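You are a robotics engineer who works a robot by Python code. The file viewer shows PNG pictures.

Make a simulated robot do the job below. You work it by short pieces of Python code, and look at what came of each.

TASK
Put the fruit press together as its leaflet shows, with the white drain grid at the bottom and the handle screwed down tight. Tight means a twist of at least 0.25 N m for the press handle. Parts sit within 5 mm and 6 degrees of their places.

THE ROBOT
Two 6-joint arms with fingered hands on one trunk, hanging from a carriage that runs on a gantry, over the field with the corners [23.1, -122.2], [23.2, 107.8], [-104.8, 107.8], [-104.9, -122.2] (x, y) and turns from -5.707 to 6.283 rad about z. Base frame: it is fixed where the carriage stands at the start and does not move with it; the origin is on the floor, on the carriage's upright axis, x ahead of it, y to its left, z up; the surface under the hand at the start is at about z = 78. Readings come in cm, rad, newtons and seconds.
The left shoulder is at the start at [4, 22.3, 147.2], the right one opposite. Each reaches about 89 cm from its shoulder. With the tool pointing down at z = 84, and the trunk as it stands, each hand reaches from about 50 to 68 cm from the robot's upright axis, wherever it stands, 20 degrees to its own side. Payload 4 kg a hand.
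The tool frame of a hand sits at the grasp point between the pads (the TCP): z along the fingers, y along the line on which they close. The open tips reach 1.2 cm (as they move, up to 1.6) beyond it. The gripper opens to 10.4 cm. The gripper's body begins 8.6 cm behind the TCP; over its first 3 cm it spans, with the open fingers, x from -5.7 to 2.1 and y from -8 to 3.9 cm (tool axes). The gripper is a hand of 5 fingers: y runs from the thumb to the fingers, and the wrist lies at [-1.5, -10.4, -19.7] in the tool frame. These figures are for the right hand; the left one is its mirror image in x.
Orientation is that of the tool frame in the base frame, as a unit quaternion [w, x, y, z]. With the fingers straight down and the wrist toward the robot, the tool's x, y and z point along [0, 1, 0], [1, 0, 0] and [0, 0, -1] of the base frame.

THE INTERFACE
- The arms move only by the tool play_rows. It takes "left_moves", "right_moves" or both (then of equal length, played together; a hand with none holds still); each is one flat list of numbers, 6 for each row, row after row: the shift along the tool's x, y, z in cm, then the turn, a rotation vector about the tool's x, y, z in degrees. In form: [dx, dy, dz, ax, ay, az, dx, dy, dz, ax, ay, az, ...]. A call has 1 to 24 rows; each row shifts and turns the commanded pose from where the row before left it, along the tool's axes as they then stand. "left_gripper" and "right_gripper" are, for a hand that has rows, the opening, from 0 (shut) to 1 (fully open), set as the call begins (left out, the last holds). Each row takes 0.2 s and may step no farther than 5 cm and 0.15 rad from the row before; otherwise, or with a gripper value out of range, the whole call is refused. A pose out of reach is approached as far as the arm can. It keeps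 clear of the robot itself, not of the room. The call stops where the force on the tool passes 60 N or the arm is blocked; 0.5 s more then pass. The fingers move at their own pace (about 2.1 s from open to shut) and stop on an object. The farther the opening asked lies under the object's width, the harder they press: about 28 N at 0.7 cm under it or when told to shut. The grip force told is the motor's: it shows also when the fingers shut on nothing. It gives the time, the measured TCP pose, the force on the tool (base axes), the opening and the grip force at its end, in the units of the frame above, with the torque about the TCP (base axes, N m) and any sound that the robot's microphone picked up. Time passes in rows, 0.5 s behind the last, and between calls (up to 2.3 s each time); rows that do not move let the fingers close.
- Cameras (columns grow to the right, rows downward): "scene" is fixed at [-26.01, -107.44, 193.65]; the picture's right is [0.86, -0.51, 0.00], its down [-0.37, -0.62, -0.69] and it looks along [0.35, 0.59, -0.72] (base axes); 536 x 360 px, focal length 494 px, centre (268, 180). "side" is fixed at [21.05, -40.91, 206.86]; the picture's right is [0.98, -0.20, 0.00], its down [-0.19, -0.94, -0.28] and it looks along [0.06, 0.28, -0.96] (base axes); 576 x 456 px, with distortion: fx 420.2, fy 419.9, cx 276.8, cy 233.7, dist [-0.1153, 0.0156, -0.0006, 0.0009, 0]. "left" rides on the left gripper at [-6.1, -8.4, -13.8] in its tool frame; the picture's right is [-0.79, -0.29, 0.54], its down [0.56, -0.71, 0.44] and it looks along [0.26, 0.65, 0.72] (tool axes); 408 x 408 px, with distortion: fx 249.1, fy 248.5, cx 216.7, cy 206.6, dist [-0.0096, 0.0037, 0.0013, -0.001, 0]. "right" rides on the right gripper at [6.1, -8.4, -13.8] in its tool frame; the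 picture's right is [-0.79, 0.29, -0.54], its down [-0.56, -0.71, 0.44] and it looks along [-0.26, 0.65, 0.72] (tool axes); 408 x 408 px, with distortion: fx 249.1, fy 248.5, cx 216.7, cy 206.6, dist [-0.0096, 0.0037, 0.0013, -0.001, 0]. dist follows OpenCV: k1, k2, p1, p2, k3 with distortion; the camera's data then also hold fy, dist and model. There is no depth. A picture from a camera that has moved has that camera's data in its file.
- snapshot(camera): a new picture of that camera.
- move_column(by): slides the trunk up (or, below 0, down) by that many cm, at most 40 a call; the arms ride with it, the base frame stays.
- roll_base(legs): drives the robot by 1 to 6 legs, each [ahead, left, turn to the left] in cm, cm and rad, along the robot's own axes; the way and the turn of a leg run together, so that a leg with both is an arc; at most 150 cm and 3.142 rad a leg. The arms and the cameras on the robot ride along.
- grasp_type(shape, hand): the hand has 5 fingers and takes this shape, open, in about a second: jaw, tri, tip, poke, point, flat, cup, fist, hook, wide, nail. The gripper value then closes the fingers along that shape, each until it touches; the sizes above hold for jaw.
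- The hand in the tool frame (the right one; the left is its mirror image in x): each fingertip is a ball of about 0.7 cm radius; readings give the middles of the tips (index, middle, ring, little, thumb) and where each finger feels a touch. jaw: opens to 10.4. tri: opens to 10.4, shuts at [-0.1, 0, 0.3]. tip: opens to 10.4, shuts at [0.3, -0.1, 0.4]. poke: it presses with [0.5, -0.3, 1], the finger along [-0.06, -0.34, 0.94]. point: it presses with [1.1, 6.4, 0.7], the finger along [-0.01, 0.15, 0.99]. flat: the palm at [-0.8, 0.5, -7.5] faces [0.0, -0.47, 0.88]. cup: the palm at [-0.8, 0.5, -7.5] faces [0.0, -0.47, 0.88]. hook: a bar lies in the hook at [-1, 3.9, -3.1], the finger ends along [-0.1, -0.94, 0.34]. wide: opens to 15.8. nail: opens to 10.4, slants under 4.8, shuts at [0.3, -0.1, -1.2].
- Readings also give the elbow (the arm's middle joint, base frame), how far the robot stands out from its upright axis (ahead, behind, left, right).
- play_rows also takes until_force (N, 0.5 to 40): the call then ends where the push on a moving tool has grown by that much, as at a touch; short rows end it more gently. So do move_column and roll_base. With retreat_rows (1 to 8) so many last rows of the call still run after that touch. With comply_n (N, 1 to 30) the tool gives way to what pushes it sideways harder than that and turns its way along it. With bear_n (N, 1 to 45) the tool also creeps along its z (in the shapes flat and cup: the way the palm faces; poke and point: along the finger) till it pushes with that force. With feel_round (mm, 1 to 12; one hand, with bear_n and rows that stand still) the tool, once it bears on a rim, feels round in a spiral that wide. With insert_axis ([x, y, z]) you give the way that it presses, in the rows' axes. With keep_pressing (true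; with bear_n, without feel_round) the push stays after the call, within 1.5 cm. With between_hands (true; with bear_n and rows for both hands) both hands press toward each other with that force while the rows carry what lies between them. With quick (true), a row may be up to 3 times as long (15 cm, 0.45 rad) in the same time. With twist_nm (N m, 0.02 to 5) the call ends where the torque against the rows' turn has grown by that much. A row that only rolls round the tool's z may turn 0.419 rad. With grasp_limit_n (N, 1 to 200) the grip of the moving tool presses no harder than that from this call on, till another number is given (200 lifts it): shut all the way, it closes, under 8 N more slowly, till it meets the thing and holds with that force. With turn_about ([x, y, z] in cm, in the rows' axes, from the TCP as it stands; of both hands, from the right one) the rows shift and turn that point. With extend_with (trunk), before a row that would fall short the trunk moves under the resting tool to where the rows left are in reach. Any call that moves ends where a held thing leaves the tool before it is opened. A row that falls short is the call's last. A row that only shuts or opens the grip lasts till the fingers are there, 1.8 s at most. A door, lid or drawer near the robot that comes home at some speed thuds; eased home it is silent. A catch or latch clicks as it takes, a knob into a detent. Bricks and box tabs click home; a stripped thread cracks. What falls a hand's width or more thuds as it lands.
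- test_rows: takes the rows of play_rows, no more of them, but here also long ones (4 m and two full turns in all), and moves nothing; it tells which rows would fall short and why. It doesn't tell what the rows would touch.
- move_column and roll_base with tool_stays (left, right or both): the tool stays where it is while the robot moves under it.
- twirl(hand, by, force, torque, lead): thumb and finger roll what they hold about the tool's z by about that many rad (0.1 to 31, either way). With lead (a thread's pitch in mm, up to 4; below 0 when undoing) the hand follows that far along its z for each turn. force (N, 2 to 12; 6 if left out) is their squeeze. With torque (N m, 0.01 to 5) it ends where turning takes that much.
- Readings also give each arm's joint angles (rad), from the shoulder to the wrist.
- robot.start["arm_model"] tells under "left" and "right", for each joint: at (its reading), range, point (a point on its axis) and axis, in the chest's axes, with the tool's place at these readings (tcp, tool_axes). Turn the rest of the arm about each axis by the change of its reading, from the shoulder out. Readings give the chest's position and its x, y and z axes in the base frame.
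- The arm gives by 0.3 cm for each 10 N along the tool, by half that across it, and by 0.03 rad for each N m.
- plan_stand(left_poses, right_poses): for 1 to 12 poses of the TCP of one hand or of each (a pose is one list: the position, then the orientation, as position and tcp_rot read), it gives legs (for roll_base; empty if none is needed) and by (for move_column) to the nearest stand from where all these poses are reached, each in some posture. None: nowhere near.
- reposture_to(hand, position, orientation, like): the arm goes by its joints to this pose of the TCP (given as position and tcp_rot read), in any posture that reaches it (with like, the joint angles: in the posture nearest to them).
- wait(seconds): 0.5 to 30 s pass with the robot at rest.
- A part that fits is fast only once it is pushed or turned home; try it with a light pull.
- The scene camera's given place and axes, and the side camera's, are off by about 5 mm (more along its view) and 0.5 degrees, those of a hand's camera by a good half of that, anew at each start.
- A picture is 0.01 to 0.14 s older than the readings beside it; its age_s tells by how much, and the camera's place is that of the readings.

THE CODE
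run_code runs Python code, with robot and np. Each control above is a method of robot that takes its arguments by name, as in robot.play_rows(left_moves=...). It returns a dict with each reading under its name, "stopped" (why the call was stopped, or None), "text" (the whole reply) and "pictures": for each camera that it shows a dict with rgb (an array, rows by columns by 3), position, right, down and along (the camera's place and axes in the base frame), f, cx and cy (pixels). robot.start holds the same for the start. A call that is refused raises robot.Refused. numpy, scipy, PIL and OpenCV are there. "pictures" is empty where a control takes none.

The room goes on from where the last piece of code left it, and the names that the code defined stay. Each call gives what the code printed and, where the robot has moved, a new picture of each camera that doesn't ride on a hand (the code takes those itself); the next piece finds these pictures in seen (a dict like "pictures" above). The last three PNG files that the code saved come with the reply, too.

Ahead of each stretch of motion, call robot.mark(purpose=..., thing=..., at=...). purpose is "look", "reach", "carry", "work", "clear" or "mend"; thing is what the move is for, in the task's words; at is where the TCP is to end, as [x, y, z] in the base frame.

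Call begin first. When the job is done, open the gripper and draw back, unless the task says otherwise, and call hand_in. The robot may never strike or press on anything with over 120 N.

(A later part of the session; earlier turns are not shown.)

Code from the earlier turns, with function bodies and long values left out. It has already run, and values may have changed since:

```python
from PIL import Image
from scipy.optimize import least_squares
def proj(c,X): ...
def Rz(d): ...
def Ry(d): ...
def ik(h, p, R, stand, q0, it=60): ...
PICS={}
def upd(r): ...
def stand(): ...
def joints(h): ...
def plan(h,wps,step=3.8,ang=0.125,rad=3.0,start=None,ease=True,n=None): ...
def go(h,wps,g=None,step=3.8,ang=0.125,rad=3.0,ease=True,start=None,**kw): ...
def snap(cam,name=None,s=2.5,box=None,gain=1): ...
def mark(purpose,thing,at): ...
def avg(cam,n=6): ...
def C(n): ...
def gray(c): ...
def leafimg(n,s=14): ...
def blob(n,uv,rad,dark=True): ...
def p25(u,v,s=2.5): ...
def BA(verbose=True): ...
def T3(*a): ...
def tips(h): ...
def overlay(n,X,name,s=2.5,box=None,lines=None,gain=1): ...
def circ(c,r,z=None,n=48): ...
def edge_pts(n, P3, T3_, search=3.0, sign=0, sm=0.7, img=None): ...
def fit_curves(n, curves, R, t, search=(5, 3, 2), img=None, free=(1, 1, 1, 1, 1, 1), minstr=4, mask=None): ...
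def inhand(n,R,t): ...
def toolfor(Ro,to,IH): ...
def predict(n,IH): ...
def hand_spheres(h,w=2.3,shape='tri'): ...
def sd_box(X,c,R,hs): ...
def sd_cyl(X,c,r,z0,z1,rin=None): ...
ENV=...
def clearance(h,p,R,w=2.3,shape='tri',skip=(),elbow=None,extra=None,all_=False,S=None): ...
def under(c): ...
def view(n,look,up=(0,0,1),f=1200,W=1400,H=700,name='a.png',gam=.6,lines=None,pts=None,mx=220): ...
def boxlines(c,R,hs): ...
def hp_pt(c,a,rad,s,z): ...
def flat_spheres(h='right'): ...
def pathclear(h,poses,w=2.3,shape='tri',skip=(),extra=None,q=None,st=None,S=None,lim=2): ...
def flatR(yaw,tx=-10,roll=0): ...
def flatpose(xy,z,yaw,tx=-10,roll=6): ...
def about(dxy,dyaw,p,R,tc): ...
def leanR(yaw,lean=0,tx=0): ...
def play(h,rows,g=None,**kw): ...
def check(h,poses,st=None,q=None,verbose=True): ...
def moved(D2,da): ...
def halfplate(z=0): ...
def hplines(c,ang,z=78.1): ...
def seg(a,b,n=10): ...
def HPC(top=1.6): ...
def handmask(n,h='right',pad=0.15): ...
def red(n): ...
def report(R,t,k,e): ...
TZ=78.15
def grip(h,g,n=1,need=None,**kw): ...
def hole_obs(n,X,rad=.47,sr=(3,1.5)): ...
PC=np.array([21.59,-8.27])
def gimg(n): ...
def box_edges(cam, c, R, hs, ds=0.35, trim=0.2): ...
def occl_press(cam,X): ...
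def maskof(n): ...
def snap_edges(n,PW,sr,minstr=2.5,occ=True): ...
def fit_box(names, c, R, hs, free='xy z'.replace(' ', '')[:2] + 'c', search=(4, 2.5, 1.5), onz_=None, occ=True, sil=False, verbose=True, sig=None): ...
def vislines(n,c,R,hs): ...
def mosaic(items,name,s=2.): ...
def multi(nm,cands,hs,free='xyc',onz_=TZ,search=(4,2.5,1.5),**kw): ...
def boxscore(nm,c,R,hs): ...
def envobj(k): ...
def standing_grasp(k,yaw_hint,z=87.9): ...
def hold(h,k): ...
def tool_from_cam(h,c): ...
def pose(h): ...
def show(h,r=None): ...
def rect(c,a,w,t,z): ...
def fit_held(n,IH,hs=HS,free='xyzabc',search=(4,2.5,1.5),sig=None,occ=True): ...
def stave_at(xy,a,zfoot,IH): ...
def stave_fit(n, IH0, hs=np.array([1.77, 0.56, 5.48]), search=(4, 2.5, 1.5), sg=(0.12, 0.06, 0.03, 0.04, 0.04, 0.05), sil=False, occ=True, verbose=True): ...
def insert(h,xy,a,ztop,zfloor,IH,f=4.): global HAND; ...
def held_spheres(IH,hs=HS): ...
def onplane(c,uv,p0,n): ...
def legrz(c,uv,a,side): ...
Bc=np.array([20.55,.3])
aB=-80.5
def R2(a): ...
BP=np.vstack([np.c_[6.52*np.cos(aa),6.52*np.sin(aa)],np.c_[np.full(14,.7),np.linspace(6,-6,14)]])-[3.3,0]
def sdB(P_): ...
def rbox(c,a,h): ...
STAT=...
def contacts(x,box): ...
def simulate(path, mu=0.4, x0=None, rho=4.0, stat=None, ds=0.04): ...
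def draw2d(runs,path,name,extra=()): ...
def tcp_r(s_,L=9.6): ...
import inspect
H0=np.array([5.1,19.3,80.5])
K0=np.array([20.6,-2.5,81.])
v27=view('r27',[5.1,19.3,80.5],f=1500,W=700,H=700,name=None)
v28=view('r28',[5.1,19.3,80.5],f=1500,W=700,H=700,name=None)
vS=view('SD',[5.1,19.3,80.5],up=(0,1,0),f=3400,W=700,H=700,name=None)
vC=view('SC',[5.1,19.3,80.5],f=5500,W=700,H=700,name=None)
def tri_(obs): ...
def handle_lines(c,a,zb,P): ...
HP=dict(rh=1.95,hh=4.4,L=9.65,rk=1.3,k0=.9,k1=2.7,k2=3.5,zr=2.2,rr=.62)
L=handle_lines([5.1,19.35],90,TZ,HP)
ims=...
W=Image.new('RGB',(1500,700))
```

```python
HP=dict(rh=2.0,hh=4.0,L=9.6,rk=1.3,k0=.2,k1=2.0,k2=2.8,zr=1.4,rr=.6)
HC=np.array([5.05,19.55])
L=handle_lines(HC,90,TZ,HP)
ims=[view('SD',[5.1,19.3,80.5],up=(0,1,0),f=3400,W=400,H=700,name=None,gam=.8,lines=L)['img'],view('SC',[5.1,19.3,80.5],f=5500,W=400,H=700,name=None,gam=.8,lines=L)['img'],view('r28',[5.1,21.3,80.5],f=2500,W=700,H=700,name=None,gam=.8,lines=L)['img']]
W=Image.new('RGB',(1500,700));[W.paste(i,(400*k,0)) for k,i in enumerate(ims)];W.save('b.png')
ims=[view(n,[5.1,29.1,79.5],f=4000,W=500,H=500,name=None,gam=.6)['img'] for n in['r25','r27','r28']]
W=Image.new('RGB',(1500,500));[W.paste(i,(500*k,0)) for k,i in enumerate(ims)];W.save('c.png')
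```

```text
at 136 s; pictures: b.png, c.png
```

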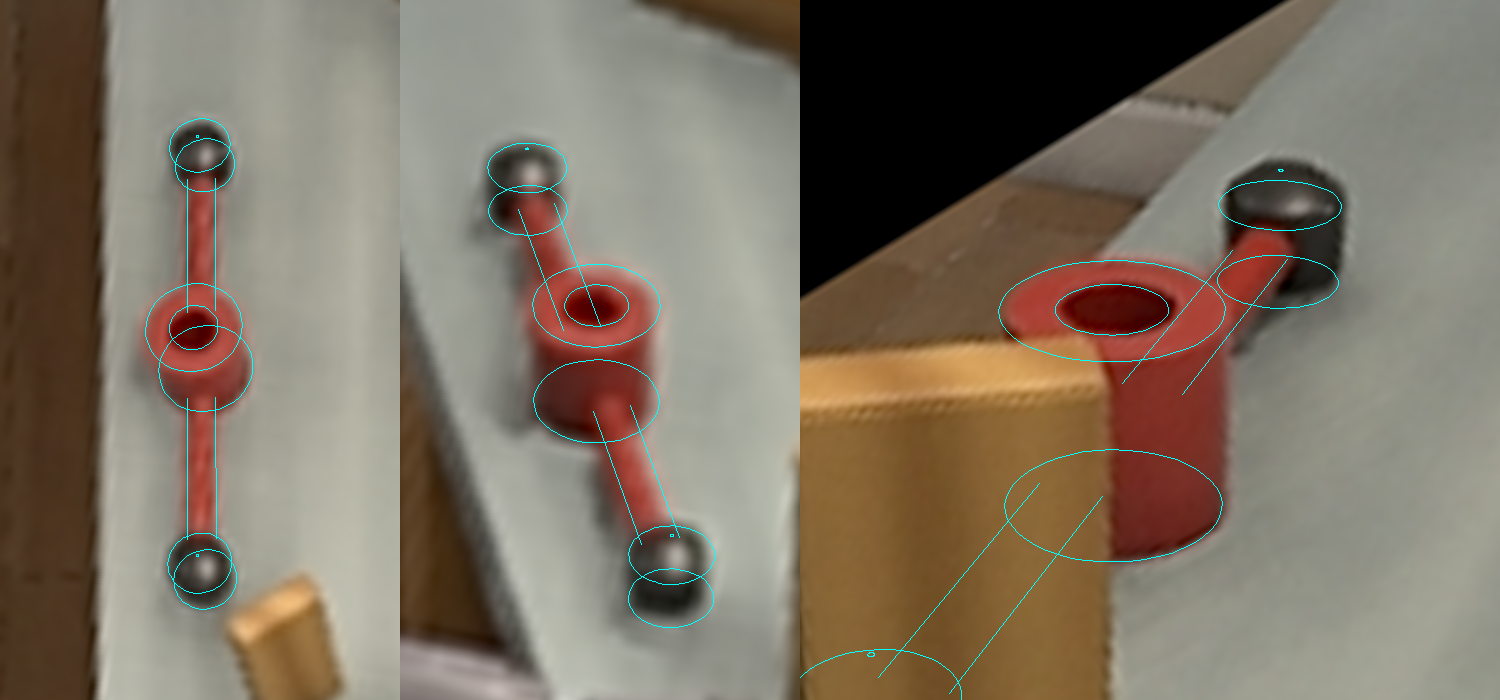

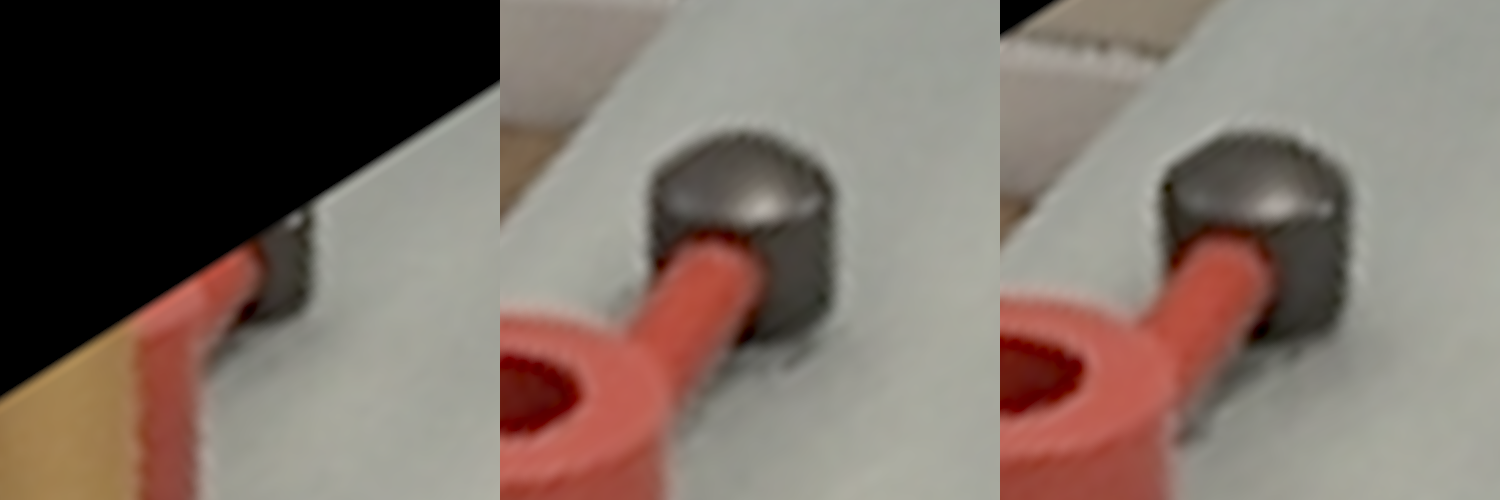

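```python
HP=dict(rh=2.0,hh=4.0,L=9.6,rk=1.3,k0=.55,k1=2.2,k2=2.85,zr=1.55,rr=.6)
def knob_grasp(kc,a,lean,tx,h='right'):
    yaw=a+90 if h=='right' else a-90
    return np.r_[kc,TZ+3.06],leanR(yaw,lean if h=='right' else -lean,tx)
for kc in[(28,4.5),(30,2.5),(31,4),(32,2),(33,3)]:
    row=[]
    for a in[-90,-75,-60,-45,-30,-15,0,15]:
        best=(-9,)
        for lean in(-25,-15,0,15,25):
            for tx in(-10,0,10):
                p,R=knob_grasp(kc,a,lean,tx);o=clearance('right',p,R,2.5,'tri',skip=('table',),all_=5);d=min(v[0] for v in o.values())
                if d>best[0]: best=(round(d,1),lean,tx)
        row.append((a,)+best)
    print(kc,'r %.1f'%np.linalg.norm(np.array(kc)-PC),row)
print(BP.shape)
```

```text
(28, 4.5) r 14.3 [(-90, 0.4, -25, 10), (-75, 0.5, -25, 10), (-60, -0.3, -25, 10), (-45, -1.1, -25, 10), (-30, -1.0, 15, 0), (-15, -1.0, 0, 0), (0, -0.7, 25, 10), (15, 0.2, 25, 10)]
(30, 2.5) r 13.7 [(-90, 0.1, -25, 10), (-75, -0.7, -25, 10), (-60, -0.7, 25, 10), (-45, -0.8, 25, 10), (-30, -0.8, -25, 10), (-15, -0.7, -25, 10), (0, -0.6, 25, 10), (15, 0.1, 25, 10)]
(31, 4) r 15.5 [(-90, 1.4, -25, 0), (-75, 1.1, -25, 10), (-60, 0.3, -25, 10), (-45, -0.4, -25, 10), (-30, -0.6, 15, 10), (-15, -0.1, 15, 10), (0, 0.6, 15, 10), (15, 0.9, 15, 0)]
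(32, 2) r 14.6 [(-90, 0.2, -25, 10), (-75, -0.2, -25, 10), (-60, -0.9, -25, 10), (-45, -1.2, -15, 0), (-30, -0.9, 25, 10), (-15, -0.6, 15, 10), (0, 0.1, 15, 10), (15, 0.6, 15, 10)]
(33, 3) r 16.0 [(-90, 0.6, -25, -10), (-75, 0.6, -25, 0), (-60, 0.3, -25, 10), (-45, -0.2, 25, 10), (-30, -0.2, 0, 10), (-15, 0.2, 0, 10), (0, 0.7, 0, 10), (15, 1.3, 0, 10)]
(57, 2)
at 136 s; pictures: none, as the robot has not moved
```

```python
import math
def sim2(path,mu=.5,x0=None,rho=3.7,ds=.06,mus=.5,stat=None,rod=True):
    # path rows: ball x, ball y, heading deg ; pushes the knob (centre 1.0 beyond com)
    x=np.r_[Bc+3.3*Rz(aB)[:2,0],np.radians(aB)] if x0 is None else x0.copy();M=np.array([1,1,1/rho**2]);tr=[x.copy()];stat=STAT[:4] if stat is None else stat;path=np.array(path,float);hk=np.array([1.75,.775]);KC=np.array([[1,1],[1,-1],[-1,1],[-1,-1]])*hk+[1,0];fm=0
    for s0,s1 in zip(path[:-1],path[1:]):
        n=int(np.linalg.norm(s1[:2]-s0[:2])/ds+abs(s1[2]-s0[2])*.03/ds)+1
        for k in range(n):
            a,b=s0+(s1-s0)*k/n,s0+(s1-s0)*(k+1)/n;cs=[];Rb=R2(x[2]);dR=R2(np.radians(b[2]-a[2]));vel=lambda p:b[:2]+dR@(p-a[:2])-p
            l=(b[:2]-x[:2])@Rb-[1,0];c=np.clip(l,-hk,hk);d=np.linalg.norm(c-l)
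            if 1e-6<d<1.3: p=x[:2]+Rb@(c+[1,0]);cs.append((p,Rb@(c-l)/d,1.3-d,vel(p),mu))
            if rod:
                u=-R2(np.radians(b[2]))[:,0]
                for p in x[:2]+KC@Rb.T:
                    t=(p-b[:2])@u
                    if 1.1<t<7.6:
                        w=p-b[:2]-t*u;d=np.linalg.norm(w)
                        if d<.58: cs.append((p,w/d,.58-d,vel(p),mu))
            if not cs: continue
            for bx in stat:
                if np.linalg.norm(bx[0]-x[:2])<10: cs+=[(p_,n_,d,np.zeros(2),mus) for p_,n_,d in contacts(x,bx)]
            dx=np.zeros(3);lam=np.zeros((len(cs),2));J=[]
            for p_,n_,d,v,m in cs:
                r_=p_-x[:2];t_=np.array([-n_[1],n_[0]]);J.append((np.r_[n_,r_[0]*n_[1]-r_[1]*n_[0]],np.r_[t_,r_[0]*t_[1]-r_[1]*t_[0]],d-.005,v@t_,m))
            for it in range(12):
                for i,(jn,jt,d,vt,m) in enumerate(J):
                    l=max(0,lam[i,0]+(d-jn@dx)/(jn@(M*jn)));dx+=M*jn*(l-lam[i,0]);lam[i,0]=l
                    l=min(max(lam[i,1]+(vt-jt@dx)/(jt@(M*jt)),-m*lam[i,0]),m*lam[i,0]);dx+=M*jt*(l-lam[i,1]);lam[i,1]=l
            x=x+dx;fm=max(fm,lam[:,0].max()/max(np.sqrt(dx@(dx/M)),1e-4))
        tr.append(x.copy())
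    return np.array(tr),fm
def hubr(s): return np.linalg.norm(np.array(s[:2])-9.5*Rz(s[2])[:2,0]-PC)
rng=np.random.default_rng(0)
def variants(n=8,sp=.2,sa=2.5):
    rng=np.random.default_rng(1);x0=np.r_[Bc+3.3*Rz(aB)[:2,0],np.radians(aB)]
    return [dict(mu=.5,x0=x0,rho=3.7)]+[dict(mu=rng.uniform(.25,.9),x0=x0+rng.normal(size=3)*[sp,sp,np.radians(sa)],rho=rng.uniform(3.3,5)) for i in range(n)]
def trial(path,n=8):
    runs=[]
    for v in variants(n):
        tr,fm=sim2(path,**v);runs.append(tr);x=tr[-1];print('mu %.2f rho %.1f knob'%(v['mu'],v['rho']),x[:2]+R2(x[2])[:,0],'dir %.0f fm %.1f'%(np.degrees(x[2]),fm))
    print('hub r',[round(hubr(s),1) for s in path]);return runs
pathA=[(19.7,2,-89),(19.55,-.6,-90),(18.85,-1.6,-92),(18.7,-2.6,-92),(19.0,-3.9,-91),(21,-3.7,-89),(24,-3.3,-83),(27,-2.3,-72),(30,-1.3,-56),(32.5,0,-39)]
runs=trial(pathA);draw2d(runs,pathA,'plan.png')
```

```text
mu 0.50 rho 3.7 knob [33.96  1.47] dir -42 fm 1.0
mu 0.58 rho 3.8 knob [33.9   1.52] dir -43 fm 1.0
mu 0.53 rho 3.3 knob [33.76  1.66] dir -31 fm 1.0
mu 0.74 rho 3.8 knob [34.14  1.27] dir -50 fm 1.0
mu 0.54 rho 3.7 knob [34.01  1.41] dir -45 fm 1.0
mu 0.74 rho 4.9 knob [33.87  1.58] dir -49 fm 1.0
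mu 0.72 rho 4.9 knob [34.17  1.24] dir -58 fm 1.0
mu 0.59 rho 4.3 knob [34.27  1.07] dir -60 fm 1.0
mu 0.85 rho 3.4 knob [34.01  1.42] dir -42 fm 1.0
hub r [np.float64(19.9), np.float64(17.3), np.float64(16.3), np.float64(15.4), np.float64(14.1), np.float64(14.1), np.float64(14.5), np.float64(15.2), np.float64(15.2), np.float64(14.7)]
at 136 s; pictures: plan.png
```

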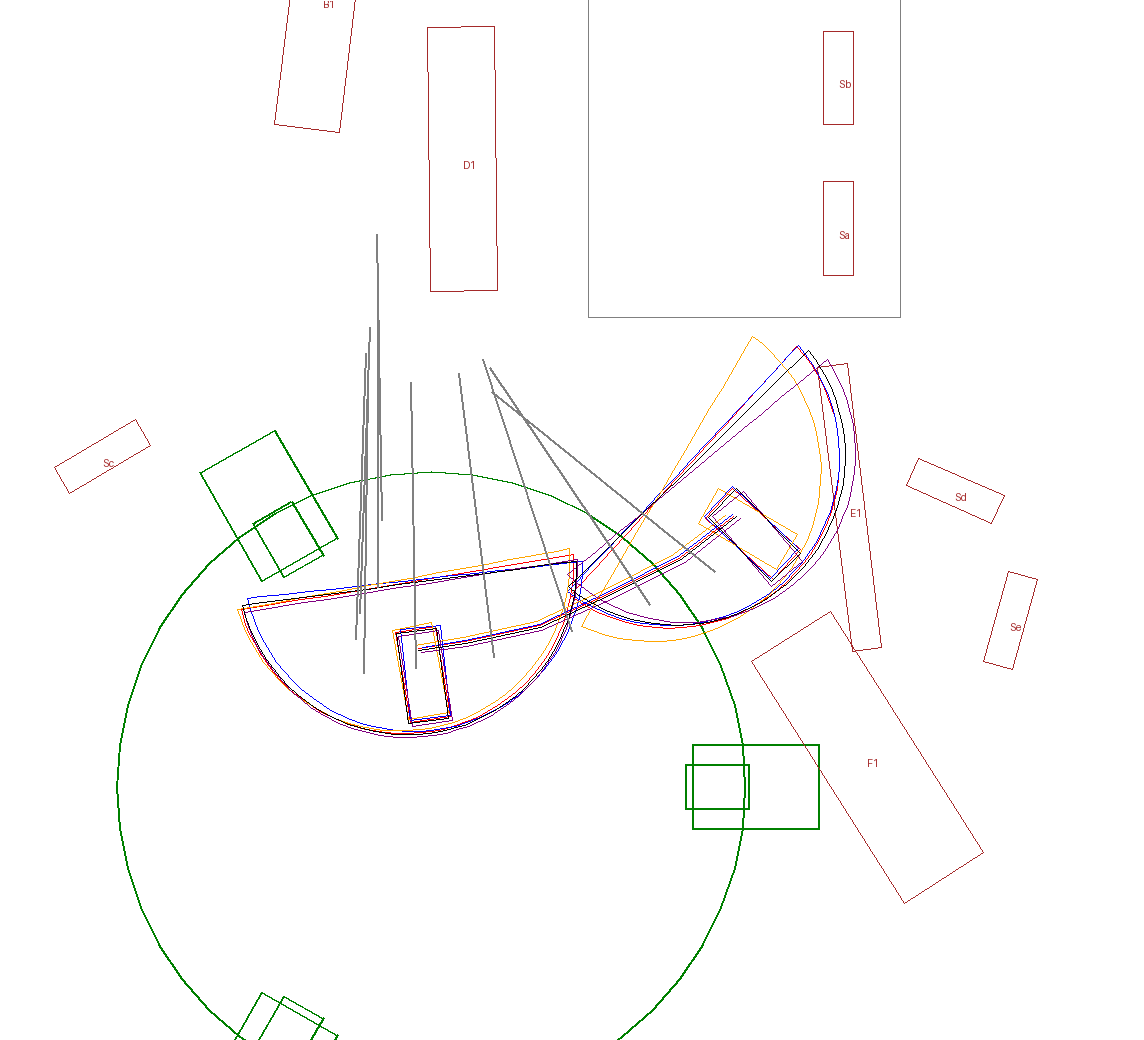

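```python
def outline(x): return x[:2]+BP@R2(x[2]).T
def pclear(x):
    X=np.c_[outline(x),np.full(len(BP),78.7)];return {k:round(float(ENV[k](X).min()),1) for k in('E1','F1','rack','D1','foot0')}
def hmax(xy,r=14.3):
    for a in np.arange(-5,-130,-1.):
        if hubr((*xy,a))>=r: return a
base_=[(19.7,2,-89),(19.55,-.6,-90),(18.85,-1.6,-92),(18.7,-2.6,-92),(19.0,-3.8,-91),(21,-3.55,-89)]
for pts in[[(24,-3.3),(27,-2.9),(29.5,-2),(31.5,-.5),(32.7,1.2)],[(24,-3.3),(27,-3.),(30,-2.3),(32,-1),(33.5,1)],[(24,-3.2),(27,-2.4),(30,-1.),(32,.2),(33.5,1.5)]]:
    path=base_+[(*p,hmax(p)) for p in pts];print(path[6:]);runs=trial(path,4);print([pclear(r[-1]) for r in runs[:3]])
draw2d(runs,path,'plan.png')
```

```text
[(24, -3.3, np.float64(-79.0)), (27, -2.9, np.float64(-69.0)), (29.5, -2, np.float64(-56.0)), (31.5, -0.5, np.float64(-42.0)), (32.7, 1.2, np.float64(-29.0))]
mu 0.50 rho 3.7 knob [34.07  2.75] dir -42 fm 1.0
mu 0.58 rho 3.8 knob [34.01  2.81] dir -43 fm 1.0
mu 0.53 rho 3.3 knob [33.84  2.93] dir -30 fm 1.0
mu 0.74 rho 3.8 knob [34.27  2.55] dir -51 fm 1.0
mu 0.54 rho 3.7 knob [34.13  2.7 ] dir -46 fm 1.0
hub r [np.float64(19.9), np.float64(17.3), np.float64(16.3), np.float64(15.4), np.float64(14.2), np.float64(14.2), np.float64(14.3), np.float64(14.4), np.float64(14.4), np.float64(14.4), np.float64(14.4)]
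[{'E1': -0.6, 'F1': 2.8, 'rack': -0.3, 'D1': 9.2, 'foot0': 5.9}, {'E1': -0.5, 'F1': 2.9, 'rack': -0.3, 'D1': 9.1, 'foot0': 6.0}, {'E1': 0.1, 'F1': 2.7, 'rack': -0.3, 'D1': 8.8, 'foot0': 5.4}]
[(24, -3.3, np.float64(-79.0)), (27, -3.0, np.float64(-70.0)), (30, -2.3, np.float64(-57.0)), (32, -1, np.float64(-44.0)), (33.5, 1, np.float64(-29.0))]
mu 0.50 rho 3.7 knob [34.84  2.58] dir -39 fm 1.0
mu 0.58 rho 3.8 knob [34.78  2.63] dir -40 fm 1.0
mu 0.53 rho 3.3 knob [34.61  2.76] dir -27 fm 1.0
mu 0.74 rho 3.8 knob [35.04  2.38] dir -48 fm 1.0
mu 0.54 rho 3.7 knob [34.9   2.52] dir -43 fm 1.0
hub r [np.float64(19.9), np.float64(17.3), np.float64(16.3), np.float64(15.4), np.float64(14.2), np.float64(14.2), np.float64(14.3), np.float64(14.4), np.float64(14.3), np.float64(14.3), np.float64(14.3)]
[{'E1': -0.5, 'F1': 2.1, 'rack': -0.3, 'D1': 9.9, 'foot0': 5.6}, {'E1': -0.6, 'F1': 2.2, 'rack': -0.3, 'D1': 9.8, 'foot0': 5.6}, {'E1': -0.5, 'F1': 2.0, 'rack': -0.3, 'D1': 9.4, 'foot0': 4.9}]
[(24, -3.2, np.float64(-77.0)), (27, -2.4, np.float64(-63.0)), (30, -1.0, np.float64(-47.0)), (32, 0.2, np.float64(-36.0)), (33.5, 1.5, np.float64(-26.0))]
mu 0.50 rho 3.7 knob [34.76  3.15] dir -36 fm 1.0
mu 0.58 rho 3.8 knob [34.69  3.19] dir -37 fm 1.0
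mu 0.53 rho 3.3 knob [34.51  3.32] dir -23 fm 1.0
mu 0.74 rho 3.8 knob [34.97  2.96] dir -45 fm 1.0
mu 0.54 rho 3.7 knob [34.82  3.1 ] dir -40 fm 1.0
hub r [np.float64(19.9), np.float64(17.3), np.float64(16.3), np.float64(15.4), np.float64(14.2), np.float64(14.2), np.float64(14.3), np.float64(14.4), np.float64(14.3), np.float64(14.3), np.float64(14.3)]
[{'E1': -0.5, 'F1': 2.6, 'rack': -0.3, 'D1': 9.5, 'foot0': 5.9}, {'E1': -0.6, 'F1': 2.7, 'rack': -0.3, 'D1': 9.4, 'foot0': 6.0}, {'E1': -0.3, 'F1': 2.4, 'rack': -0.3, 'D1': 8.9, 'foot0': 5.3}]
at 136 s; pictures: plan.png
```

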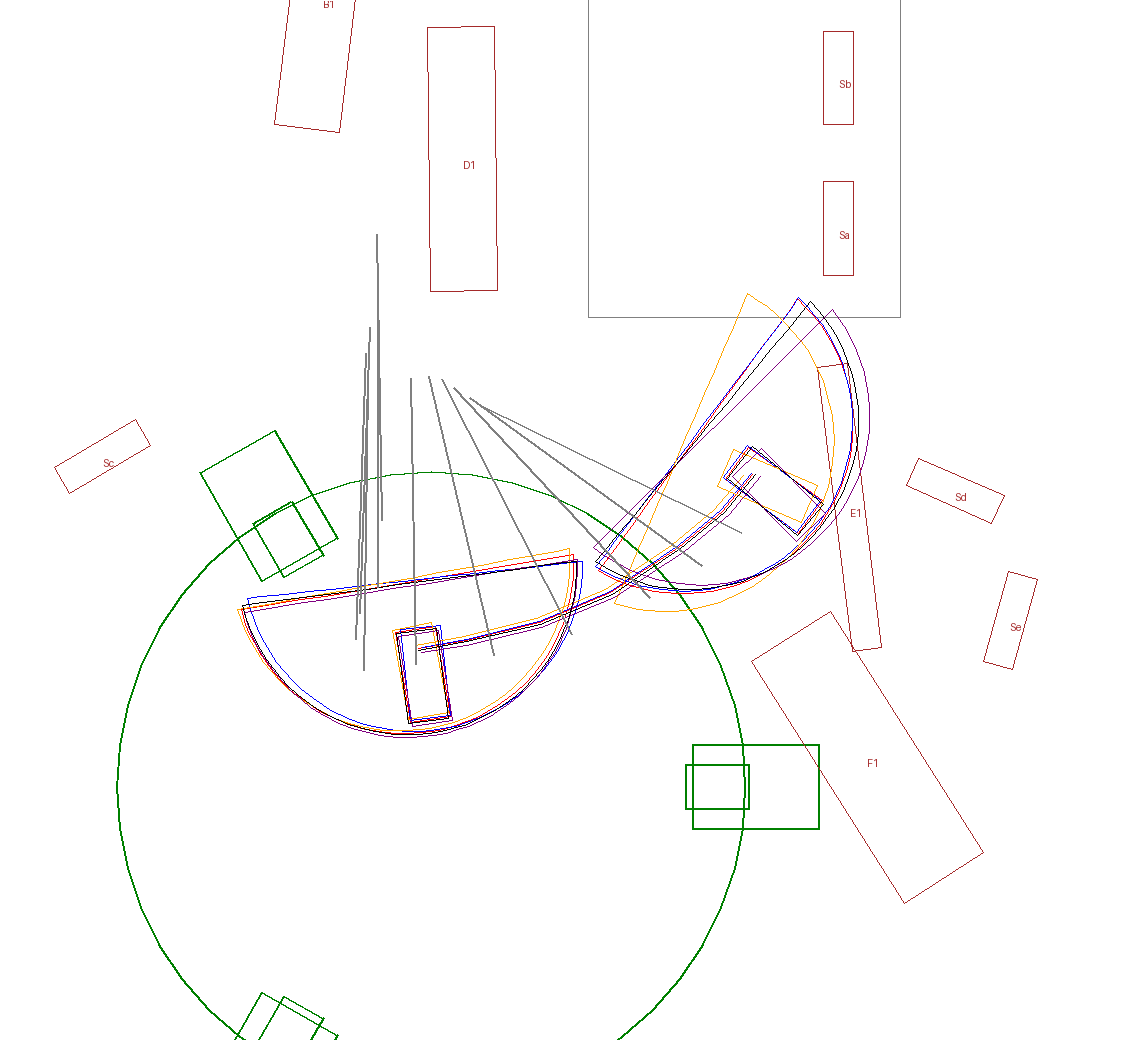

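```python
def handle_pts():
    S=[]
    for s in(1,-1):
        S+=[(s*9.6,0,.1,1.3)]+[(s*9.6+np.cos(t),np.sin(t),z,.3) for t in np.arange(0,6.28,.524) for z in(-.85,.45)]
        S+=[(s*x,0,0,.6) for x in np.arange(2,8.5,.4)]
    S+=[(1.9*np.cos(t),1.9*np.sin(t),z,.1) for t in np.arange(0,6.28,.3) for z in(-1.45,-.5,.5,1.5,2.35)]
    return np.array(S)
HSP=handle_pts()
def hpose(s):
    # ball x,y,z, heading, pitch(nose down) -> handle frame (origin hub axis at rod height)
    Ro=Rz(s[3])@Ry(s[4]);return Ro,np.array(s[:3],float)-9.6*Ro[:,0]
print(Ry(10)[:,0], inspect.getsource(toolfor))
Rg=leanR(0,-15);pg=np.r_[HC,TZ+2.75]+Rg@[.17,0,0];Ro0=Rz(-90);to0=np.r_[HC,TZ+1.55]
IHh=(Rg.T@Ro0,Rg.T@(to0-pg))
def hclear(path,IH,skip=('handle',)):
    path=np.array(path,float)
    for a,b in zip(path[:-1],path[1:]):
        w={}
        for t in np.linspace(0,1,9):
            Ro,to=hpose(a+(b-a)*t);X=to+HSP[:,:3]@Ro.T;p,R=toolfor(Ro,to,IH)
            for k,f in ENV.items():
                if k in skip: continue
                v=f(X)-HSP[:,3];d=float(v.min())
                if d<1 and(k not in w or d<w[k][0]): w[k]=(round(d,2),'x%.0f'%HSP[v.argmin(),0])
            for k,(d,j) in clearance('right',p,R,4.,'tri',skip,all_=1.2).items():
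                if 'h_'+k not in w or d<w['h_'+k][0]: w['h_'+k]=(d,j)
        print(b,w)
P3=[(19.6,8.5,83.5,-88,12),(19.6,5.6,81.6,-88,13),(19.65,2,81.5,-89,12),(19.6,-.4,81.45,-90,10),(18.95,-1.5,81.4,-92,9),(18.75,-2.6,81.35,-93,8),(19.0,-3.7,81.35,-92,8),(21,-3.45,81.35,-88,8),(24,-3.0,81.35,-77,8),(27,-1.6,81.35,-62,8),(28.5,-.3,81.35,-52,8)]
hclear(P3,IHh)
for st in[(-15.9,46,141.3,0),(-25,46,141.3,0),(-30,44,141.3,0),(-27,40,141.3,0),(-24,38,141.3,0)]:
    q=joints('right');o=[]
    for p,R in[(pg,Rg)]+[toolfor(*hpose(s),IHh) for s in P3[1::3]]:
        q,e,m,el=ik('right',p,R,st,q);o.append('e%.1f q1 %.2f q3 %.2f q5 %.2f m %.2f'%(e,q[1],q[3],q[5],m))
    print(st,o)
```

```text
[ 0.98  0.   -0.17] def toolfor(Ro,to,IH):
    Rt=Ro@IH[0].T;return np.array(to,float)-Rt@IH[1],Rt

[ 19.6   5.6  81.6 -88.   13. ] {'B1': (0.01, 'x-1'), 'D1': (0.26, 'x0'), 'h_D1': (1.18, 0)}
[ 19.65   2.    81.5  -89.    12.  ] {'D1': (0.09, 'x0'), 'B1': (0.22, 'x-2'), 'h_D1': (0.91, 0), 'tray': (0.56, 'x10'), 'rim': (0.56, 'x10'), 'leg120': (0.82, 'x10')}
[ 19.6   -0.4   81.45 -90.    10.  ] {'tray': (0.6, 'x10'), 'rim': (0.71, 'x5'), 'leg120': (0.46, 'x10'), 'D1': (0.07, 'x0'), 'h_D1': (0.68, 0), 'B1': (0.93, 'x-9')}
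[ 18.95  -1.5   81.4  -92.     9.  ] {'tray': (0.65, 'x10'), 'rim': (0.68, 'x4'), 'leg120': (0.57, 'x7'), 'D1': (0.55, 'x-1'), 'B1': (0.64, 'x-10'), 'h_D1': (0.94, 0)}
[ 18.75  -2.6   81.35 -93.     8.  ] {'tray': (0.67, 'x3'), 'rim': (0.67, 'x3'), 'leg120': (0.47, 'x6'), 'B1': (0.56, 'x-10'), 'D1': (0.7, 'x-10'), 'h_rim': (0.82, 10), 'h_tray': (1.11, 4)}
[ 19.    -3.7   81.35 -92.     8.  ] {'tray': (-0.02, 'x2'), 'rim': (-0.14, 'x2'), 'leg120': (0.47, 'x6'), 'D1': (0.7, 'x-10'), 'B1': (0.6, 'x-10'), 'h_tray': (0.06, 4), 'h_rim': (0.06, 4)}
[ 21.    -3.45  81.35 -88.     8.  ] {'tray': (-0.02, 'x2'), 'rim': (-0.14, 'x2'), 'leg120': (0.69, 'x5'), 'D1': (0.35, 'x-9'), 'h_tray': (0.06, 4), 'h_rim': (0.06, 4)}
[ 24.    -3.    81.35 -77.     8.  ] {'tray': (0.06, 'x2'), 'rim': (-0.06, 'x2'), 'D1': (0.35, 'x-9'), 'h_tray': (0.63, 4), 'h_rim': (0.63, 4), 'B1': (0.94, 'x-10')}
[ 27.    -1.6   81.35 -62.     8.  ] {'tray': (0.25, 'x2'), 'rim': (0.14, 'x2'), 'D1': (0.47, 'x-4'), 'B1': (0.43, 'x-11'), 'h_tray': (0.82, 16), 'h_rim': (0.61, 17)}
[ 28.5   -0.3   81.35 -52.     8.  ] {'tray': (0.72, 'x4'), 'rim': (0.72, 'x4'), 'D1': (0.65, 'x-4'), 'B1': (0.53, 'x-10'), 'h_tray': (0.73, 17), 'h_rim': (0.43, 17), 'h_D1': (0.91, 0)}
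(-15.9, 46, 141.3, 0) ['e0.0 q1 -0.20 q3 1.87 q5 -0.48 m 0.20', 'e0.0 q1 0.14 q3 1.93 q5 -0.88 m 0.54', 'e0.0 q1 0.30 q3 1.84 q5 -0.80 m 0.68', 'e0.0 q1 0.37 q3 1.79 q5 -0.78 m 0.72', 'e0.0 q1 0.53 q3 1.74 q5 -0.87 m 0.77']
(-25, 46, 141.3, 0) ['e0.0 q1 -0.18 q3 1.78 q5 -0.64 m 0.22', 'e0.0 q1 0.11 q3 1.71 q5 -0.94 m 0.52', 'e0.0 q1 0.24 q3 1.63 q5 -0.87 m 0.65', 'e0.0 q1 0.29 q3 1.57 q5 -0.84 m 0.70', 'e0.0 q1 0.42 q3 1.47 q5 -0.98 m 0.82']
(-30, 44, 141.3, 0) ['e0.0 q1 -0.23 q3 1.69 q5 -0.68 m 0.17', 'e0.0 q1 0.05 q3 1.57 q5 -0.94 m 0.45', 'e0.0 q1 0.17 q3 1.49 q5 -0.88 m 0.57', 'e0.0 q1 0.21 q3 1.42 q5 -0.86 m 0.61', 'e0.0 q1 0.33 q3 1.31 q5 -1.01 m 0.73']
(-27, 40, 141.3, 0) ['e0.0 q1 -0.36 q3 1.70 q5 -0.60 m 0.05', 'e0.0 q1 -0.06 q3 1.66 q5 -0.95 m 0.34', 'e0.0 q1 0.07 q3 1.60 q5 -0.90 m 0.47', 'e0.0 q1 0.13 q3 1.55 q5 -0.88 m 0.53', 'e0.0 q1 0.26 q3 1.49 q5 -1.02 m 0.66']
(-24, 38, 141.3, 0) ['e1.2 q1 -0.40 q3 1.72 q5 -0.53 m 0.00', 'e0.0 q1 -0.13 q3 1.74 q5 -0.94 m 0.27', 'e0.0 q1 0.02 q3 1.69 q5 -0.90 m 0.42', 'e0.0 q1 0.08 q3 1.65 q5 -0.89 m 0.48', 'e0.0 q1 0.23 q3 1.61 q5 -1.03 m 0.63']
at 136 s; pictures: none, as the robot has not moved
```

```python
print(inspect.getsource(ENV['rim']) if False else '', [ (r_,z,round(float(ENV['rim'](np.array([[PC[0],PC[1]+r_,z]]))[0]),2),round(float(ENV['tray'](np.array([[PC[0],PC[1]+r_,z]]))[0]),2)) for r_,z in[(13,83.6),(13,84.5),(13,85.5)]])
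def trial(path,n=8,sp=.2,sa=2.5,vb=True):
    runs=[]
    for v in variants(n,sp,sa):
        tr,fm=sim2(path,**v);runs.append(tr);x=tr[-1]
        if vb: print('mu %.2f rho %.1f'%(v['mu'],v['rho']),'x0',v['x0'][:2],'knob',x[:2]+R2(x[2])[:,0],'dir %.0f fm %.1f'%(np.degrees(x[2]),fm))
    return runs
for pts in[[(19.0,-3.35,-91),(21,-3.2,-89),(24,-3.3,-86),(26.5,-3.3,-79),(28.3,-2.0,-64),(29.2,-.3,-50)]]:
    path=base_[:4]+pts;print([round(hubr(s),1) for s in path]);runs=trial(path,16,.3,3)
draw2d(runs[:5],path,'plan.png')
```

```text
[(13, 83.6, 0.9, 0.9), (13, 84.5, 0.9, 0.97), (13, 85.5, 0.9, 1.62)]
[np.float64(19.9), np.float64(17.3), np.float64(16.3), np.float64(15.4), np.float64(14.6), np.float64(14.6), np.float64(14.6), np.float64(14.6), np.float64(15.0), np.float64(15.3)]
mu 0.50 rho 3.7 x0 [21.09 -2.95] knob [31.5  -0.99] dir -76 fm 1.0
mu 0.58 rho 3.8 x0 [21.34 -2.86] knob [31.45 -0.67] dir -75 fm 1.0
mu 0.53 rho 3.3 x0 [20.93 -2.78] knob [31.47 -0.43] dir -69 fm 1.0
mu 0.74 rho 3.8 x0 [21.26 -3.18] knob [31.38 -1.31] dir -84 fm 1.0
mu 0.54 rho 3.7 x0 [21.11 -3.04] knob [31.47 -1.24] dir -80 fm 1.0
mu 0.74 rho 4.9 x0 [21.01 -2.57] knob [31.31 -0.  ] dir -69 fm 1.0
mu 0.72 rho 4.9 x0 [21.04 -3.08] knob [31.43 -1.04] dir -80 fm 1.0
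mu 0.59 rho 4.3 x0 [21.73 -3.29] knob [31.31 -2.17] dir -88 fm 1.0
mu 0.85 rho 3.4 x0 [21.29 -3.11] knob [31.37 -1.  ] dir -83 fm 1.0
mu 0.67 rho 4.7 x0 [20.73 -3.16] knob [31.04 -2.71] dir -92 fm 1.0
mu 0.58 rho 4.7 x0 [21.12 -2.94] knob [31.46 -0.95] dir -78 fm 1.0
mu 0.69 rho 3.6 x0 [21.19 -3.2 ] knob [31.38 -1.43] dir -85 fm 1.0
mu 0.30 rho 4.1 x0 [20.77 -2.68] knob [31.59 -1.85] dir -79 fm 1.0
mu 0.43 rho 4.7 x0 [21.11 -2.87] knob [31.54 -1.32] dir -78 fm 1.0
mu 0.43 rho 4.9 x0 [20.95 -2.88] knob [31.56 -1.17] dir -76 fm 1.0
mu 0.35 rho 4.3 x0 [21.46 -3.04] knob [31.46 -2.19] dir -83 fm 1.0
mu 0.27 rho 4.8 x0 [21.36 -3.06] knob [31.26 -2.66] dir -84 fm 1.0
at 136 s; pictures: plan.png
```

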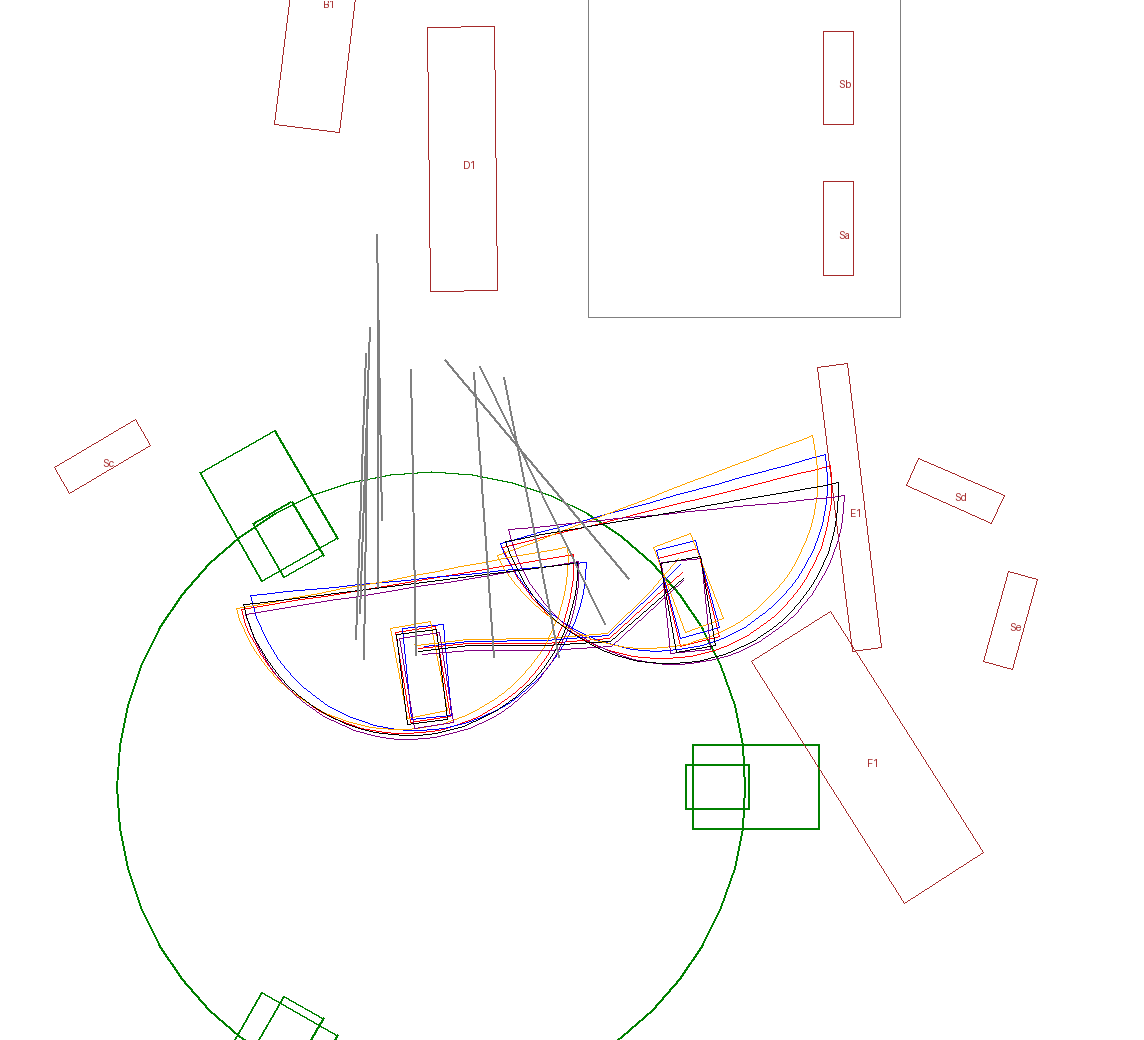

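```python
Rg=Rz(12)@leanR(0,-15);pg=np.r_[HC,TZ+2.8]+Rg@[.17,0,0];IHh=(Rg.T@Ro0,Rg.T@(to0-pg))
ST=(-23,52,141.3,0);q=joints('right')
for p,R in[(pg,Rg)]+[toolfor(*hpose(s),IHh) for s in P3[1::3]]+[knob_grasp((33,2),0,0,0),knob_grasp((30,3),-70,-25,0)]:
    q,e,m,el=ik('right',p,R,ST,q);print('e%.1f q1 %.2f q3 %.2f q5 %.2f m %.2f'%(e,q[1],q[3],q[5],m))
print(clearance('right',pg,Rg,6.,'tri',skip=('handle',),all_=3))
p,R=pose('right');print(p,stand())
rows,poses=plan('right',[(p-R[:,2]*4.5,R),(p+[-3,-.5,7.5],R)],step=2.5,rad=1.5);pathclear('right',poses,3.4)
```

```text
e0.0 q1 0.09 q3 1.87 q5 -0.61 m 0.49
e0.0 q1 0.38 q3 1.74 q5 -0.83 m 0.78
e0.0 q1 0.49 q3 1.63 q5 -0.73 m 0.89
e0.0 q1 0.53 q3 1.55 q5 -0.73 m 0.93
e0.0 q1 0.60 q3 1.33 q5 -1.03 m 0.97
e12.6 q1 0.41 q3 0.15 q5 -1.55 m 0.11
e97.5 q1 1.39 q3 0.78 q5 2.01 m 0.00
{'table': (1.41, 0)}
[37.18 13.3  88.81] (-15.9, 46.05, 141.28, -0.21772291418078793)
clear {'Sa': (0.96, 'sph0', 'row0')}
at 136 s; pictures: none, as the robot has not moved
```

```python
ST=(-17,50,141.3,0);q=joints('right')
for p,R in[(pg,Rg)]+[toolfor(*hpose(s),IHh) for s in P3[1::3]]+[knob_grasp((33,2),0,0,0)]:
    q,e,m,el=ik('right',p,R,ST,q);print('e%.1f q1 %.2f q3 %.2f q5 %.2f m %.2f'%(e,q[1],q[3],q[5],m),el)
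p,R=pose('right');pre=pg-Rg[:,2]*7
mark('clear','stave in the rack',p+[-3,-.5,7.5])
go('right',[(p-R[:,2]*4.5,R),(p+[-3,-.5,7.5],R)],step=2.5,rad=1.5)
mark('reach','press handle (to sweep the half plate out)',pre)
r=upd(robot.roll_base(legs=[[-3,5,0]]));print(stand(),r['stopped'])
p,R=pose('right')
rows,poses=plan('right',[(pre+[6,0,6],Rg),(pre,Rg)],rad=5);pathclear('right',poses,6.2);check('right',poses)
```

```text
e0.0 q1 0.02 q3 1.92 q5 -0.51 m 0.41 [-33.88  27.15 113.79]
e0.0 q1 0.37 q3 1.89 q5 -0.78 m 0.62 [-22.65  15.18 110.59]
e0.0 q1 0.50 q3 1.78 q5 -0.67 m 0.73 [-22.1   11.15 112.37]
e0.0 q1 0.55 q3 1.72 q5 -0.66 m 0.79 [-20.36   9.67 112.77]
e0.0 q1 0.66 q3 1.58 q5 -0.92 m 0.94 [-14.73   6.47 114.11]
e7.1 q1 0.45 q3 0.46 q5 -1.60 m 0.41 [ 12.69  13.19 123.33]
n 6 err 0.01 margin 0.54 maxstep 0.08 min|q5| 1.01 elbow 1.60 q [ 0.04  0.2   0.    1.87  0.15 -1.21  0.03]
right t 137.6 p [34.24 12.83 96.3 ] z [ 0.05 -0.04 -1.  ] yaw 1.1 F [0.1, 0.0, -0.4] T [-0.01, -0.01, 0.01] w 3.43 g 0.1 stop 
(-18.8, 51.07, 141.23, -0.21772291418078793) None
clear {}
n 10 err 0.00 margin 0.24 maxstep 0.12 min|q5| 0.73 elbow 1.93 q [-0.76 -0.02  0.    2.18 -0.12 -0.73 -0.26]
at 139 s; pictures: scene, side
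```

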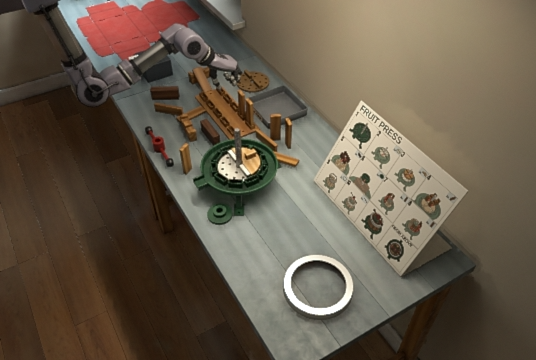

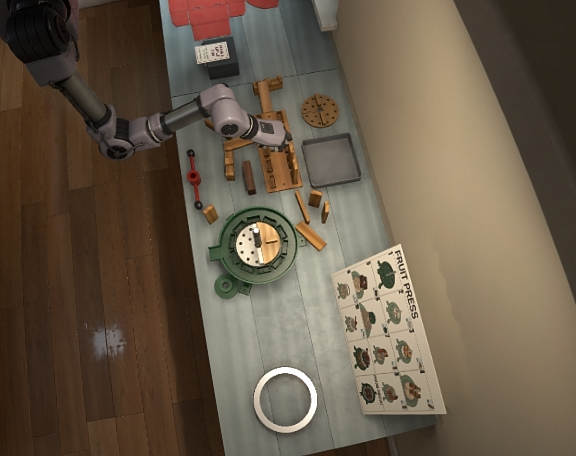

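```python
go('right',[(pre+[6,0,5],Rg),(pre,Rg)],g=6.2/10.4,rad=5)
snap('right','r38');L=handle_lines(HC,90,TZ,HP)
overlay('r38',None,'a.png',2.5,None,L+hplines(Bc,aB),1.2)
```

```text
n 10 err 0.00 margin 0.26 maxstep 0.11 min|q5| 0.73 elbow 1.93 q [-0.76 -0.02  0.    2.18 -0.12 -0.73 -0.26]
right t 141.2 p [ 4.57 21.57 87.66] z [ 0.06 -0.25 -0.97] yaw 11.9 F [0.0, 0.1, 0.5] T [-0.03, 0.01, 0.01] w 5.96 g 0.1 stop
at 141 s; pictures: scene, side, r38.png, a.png
```

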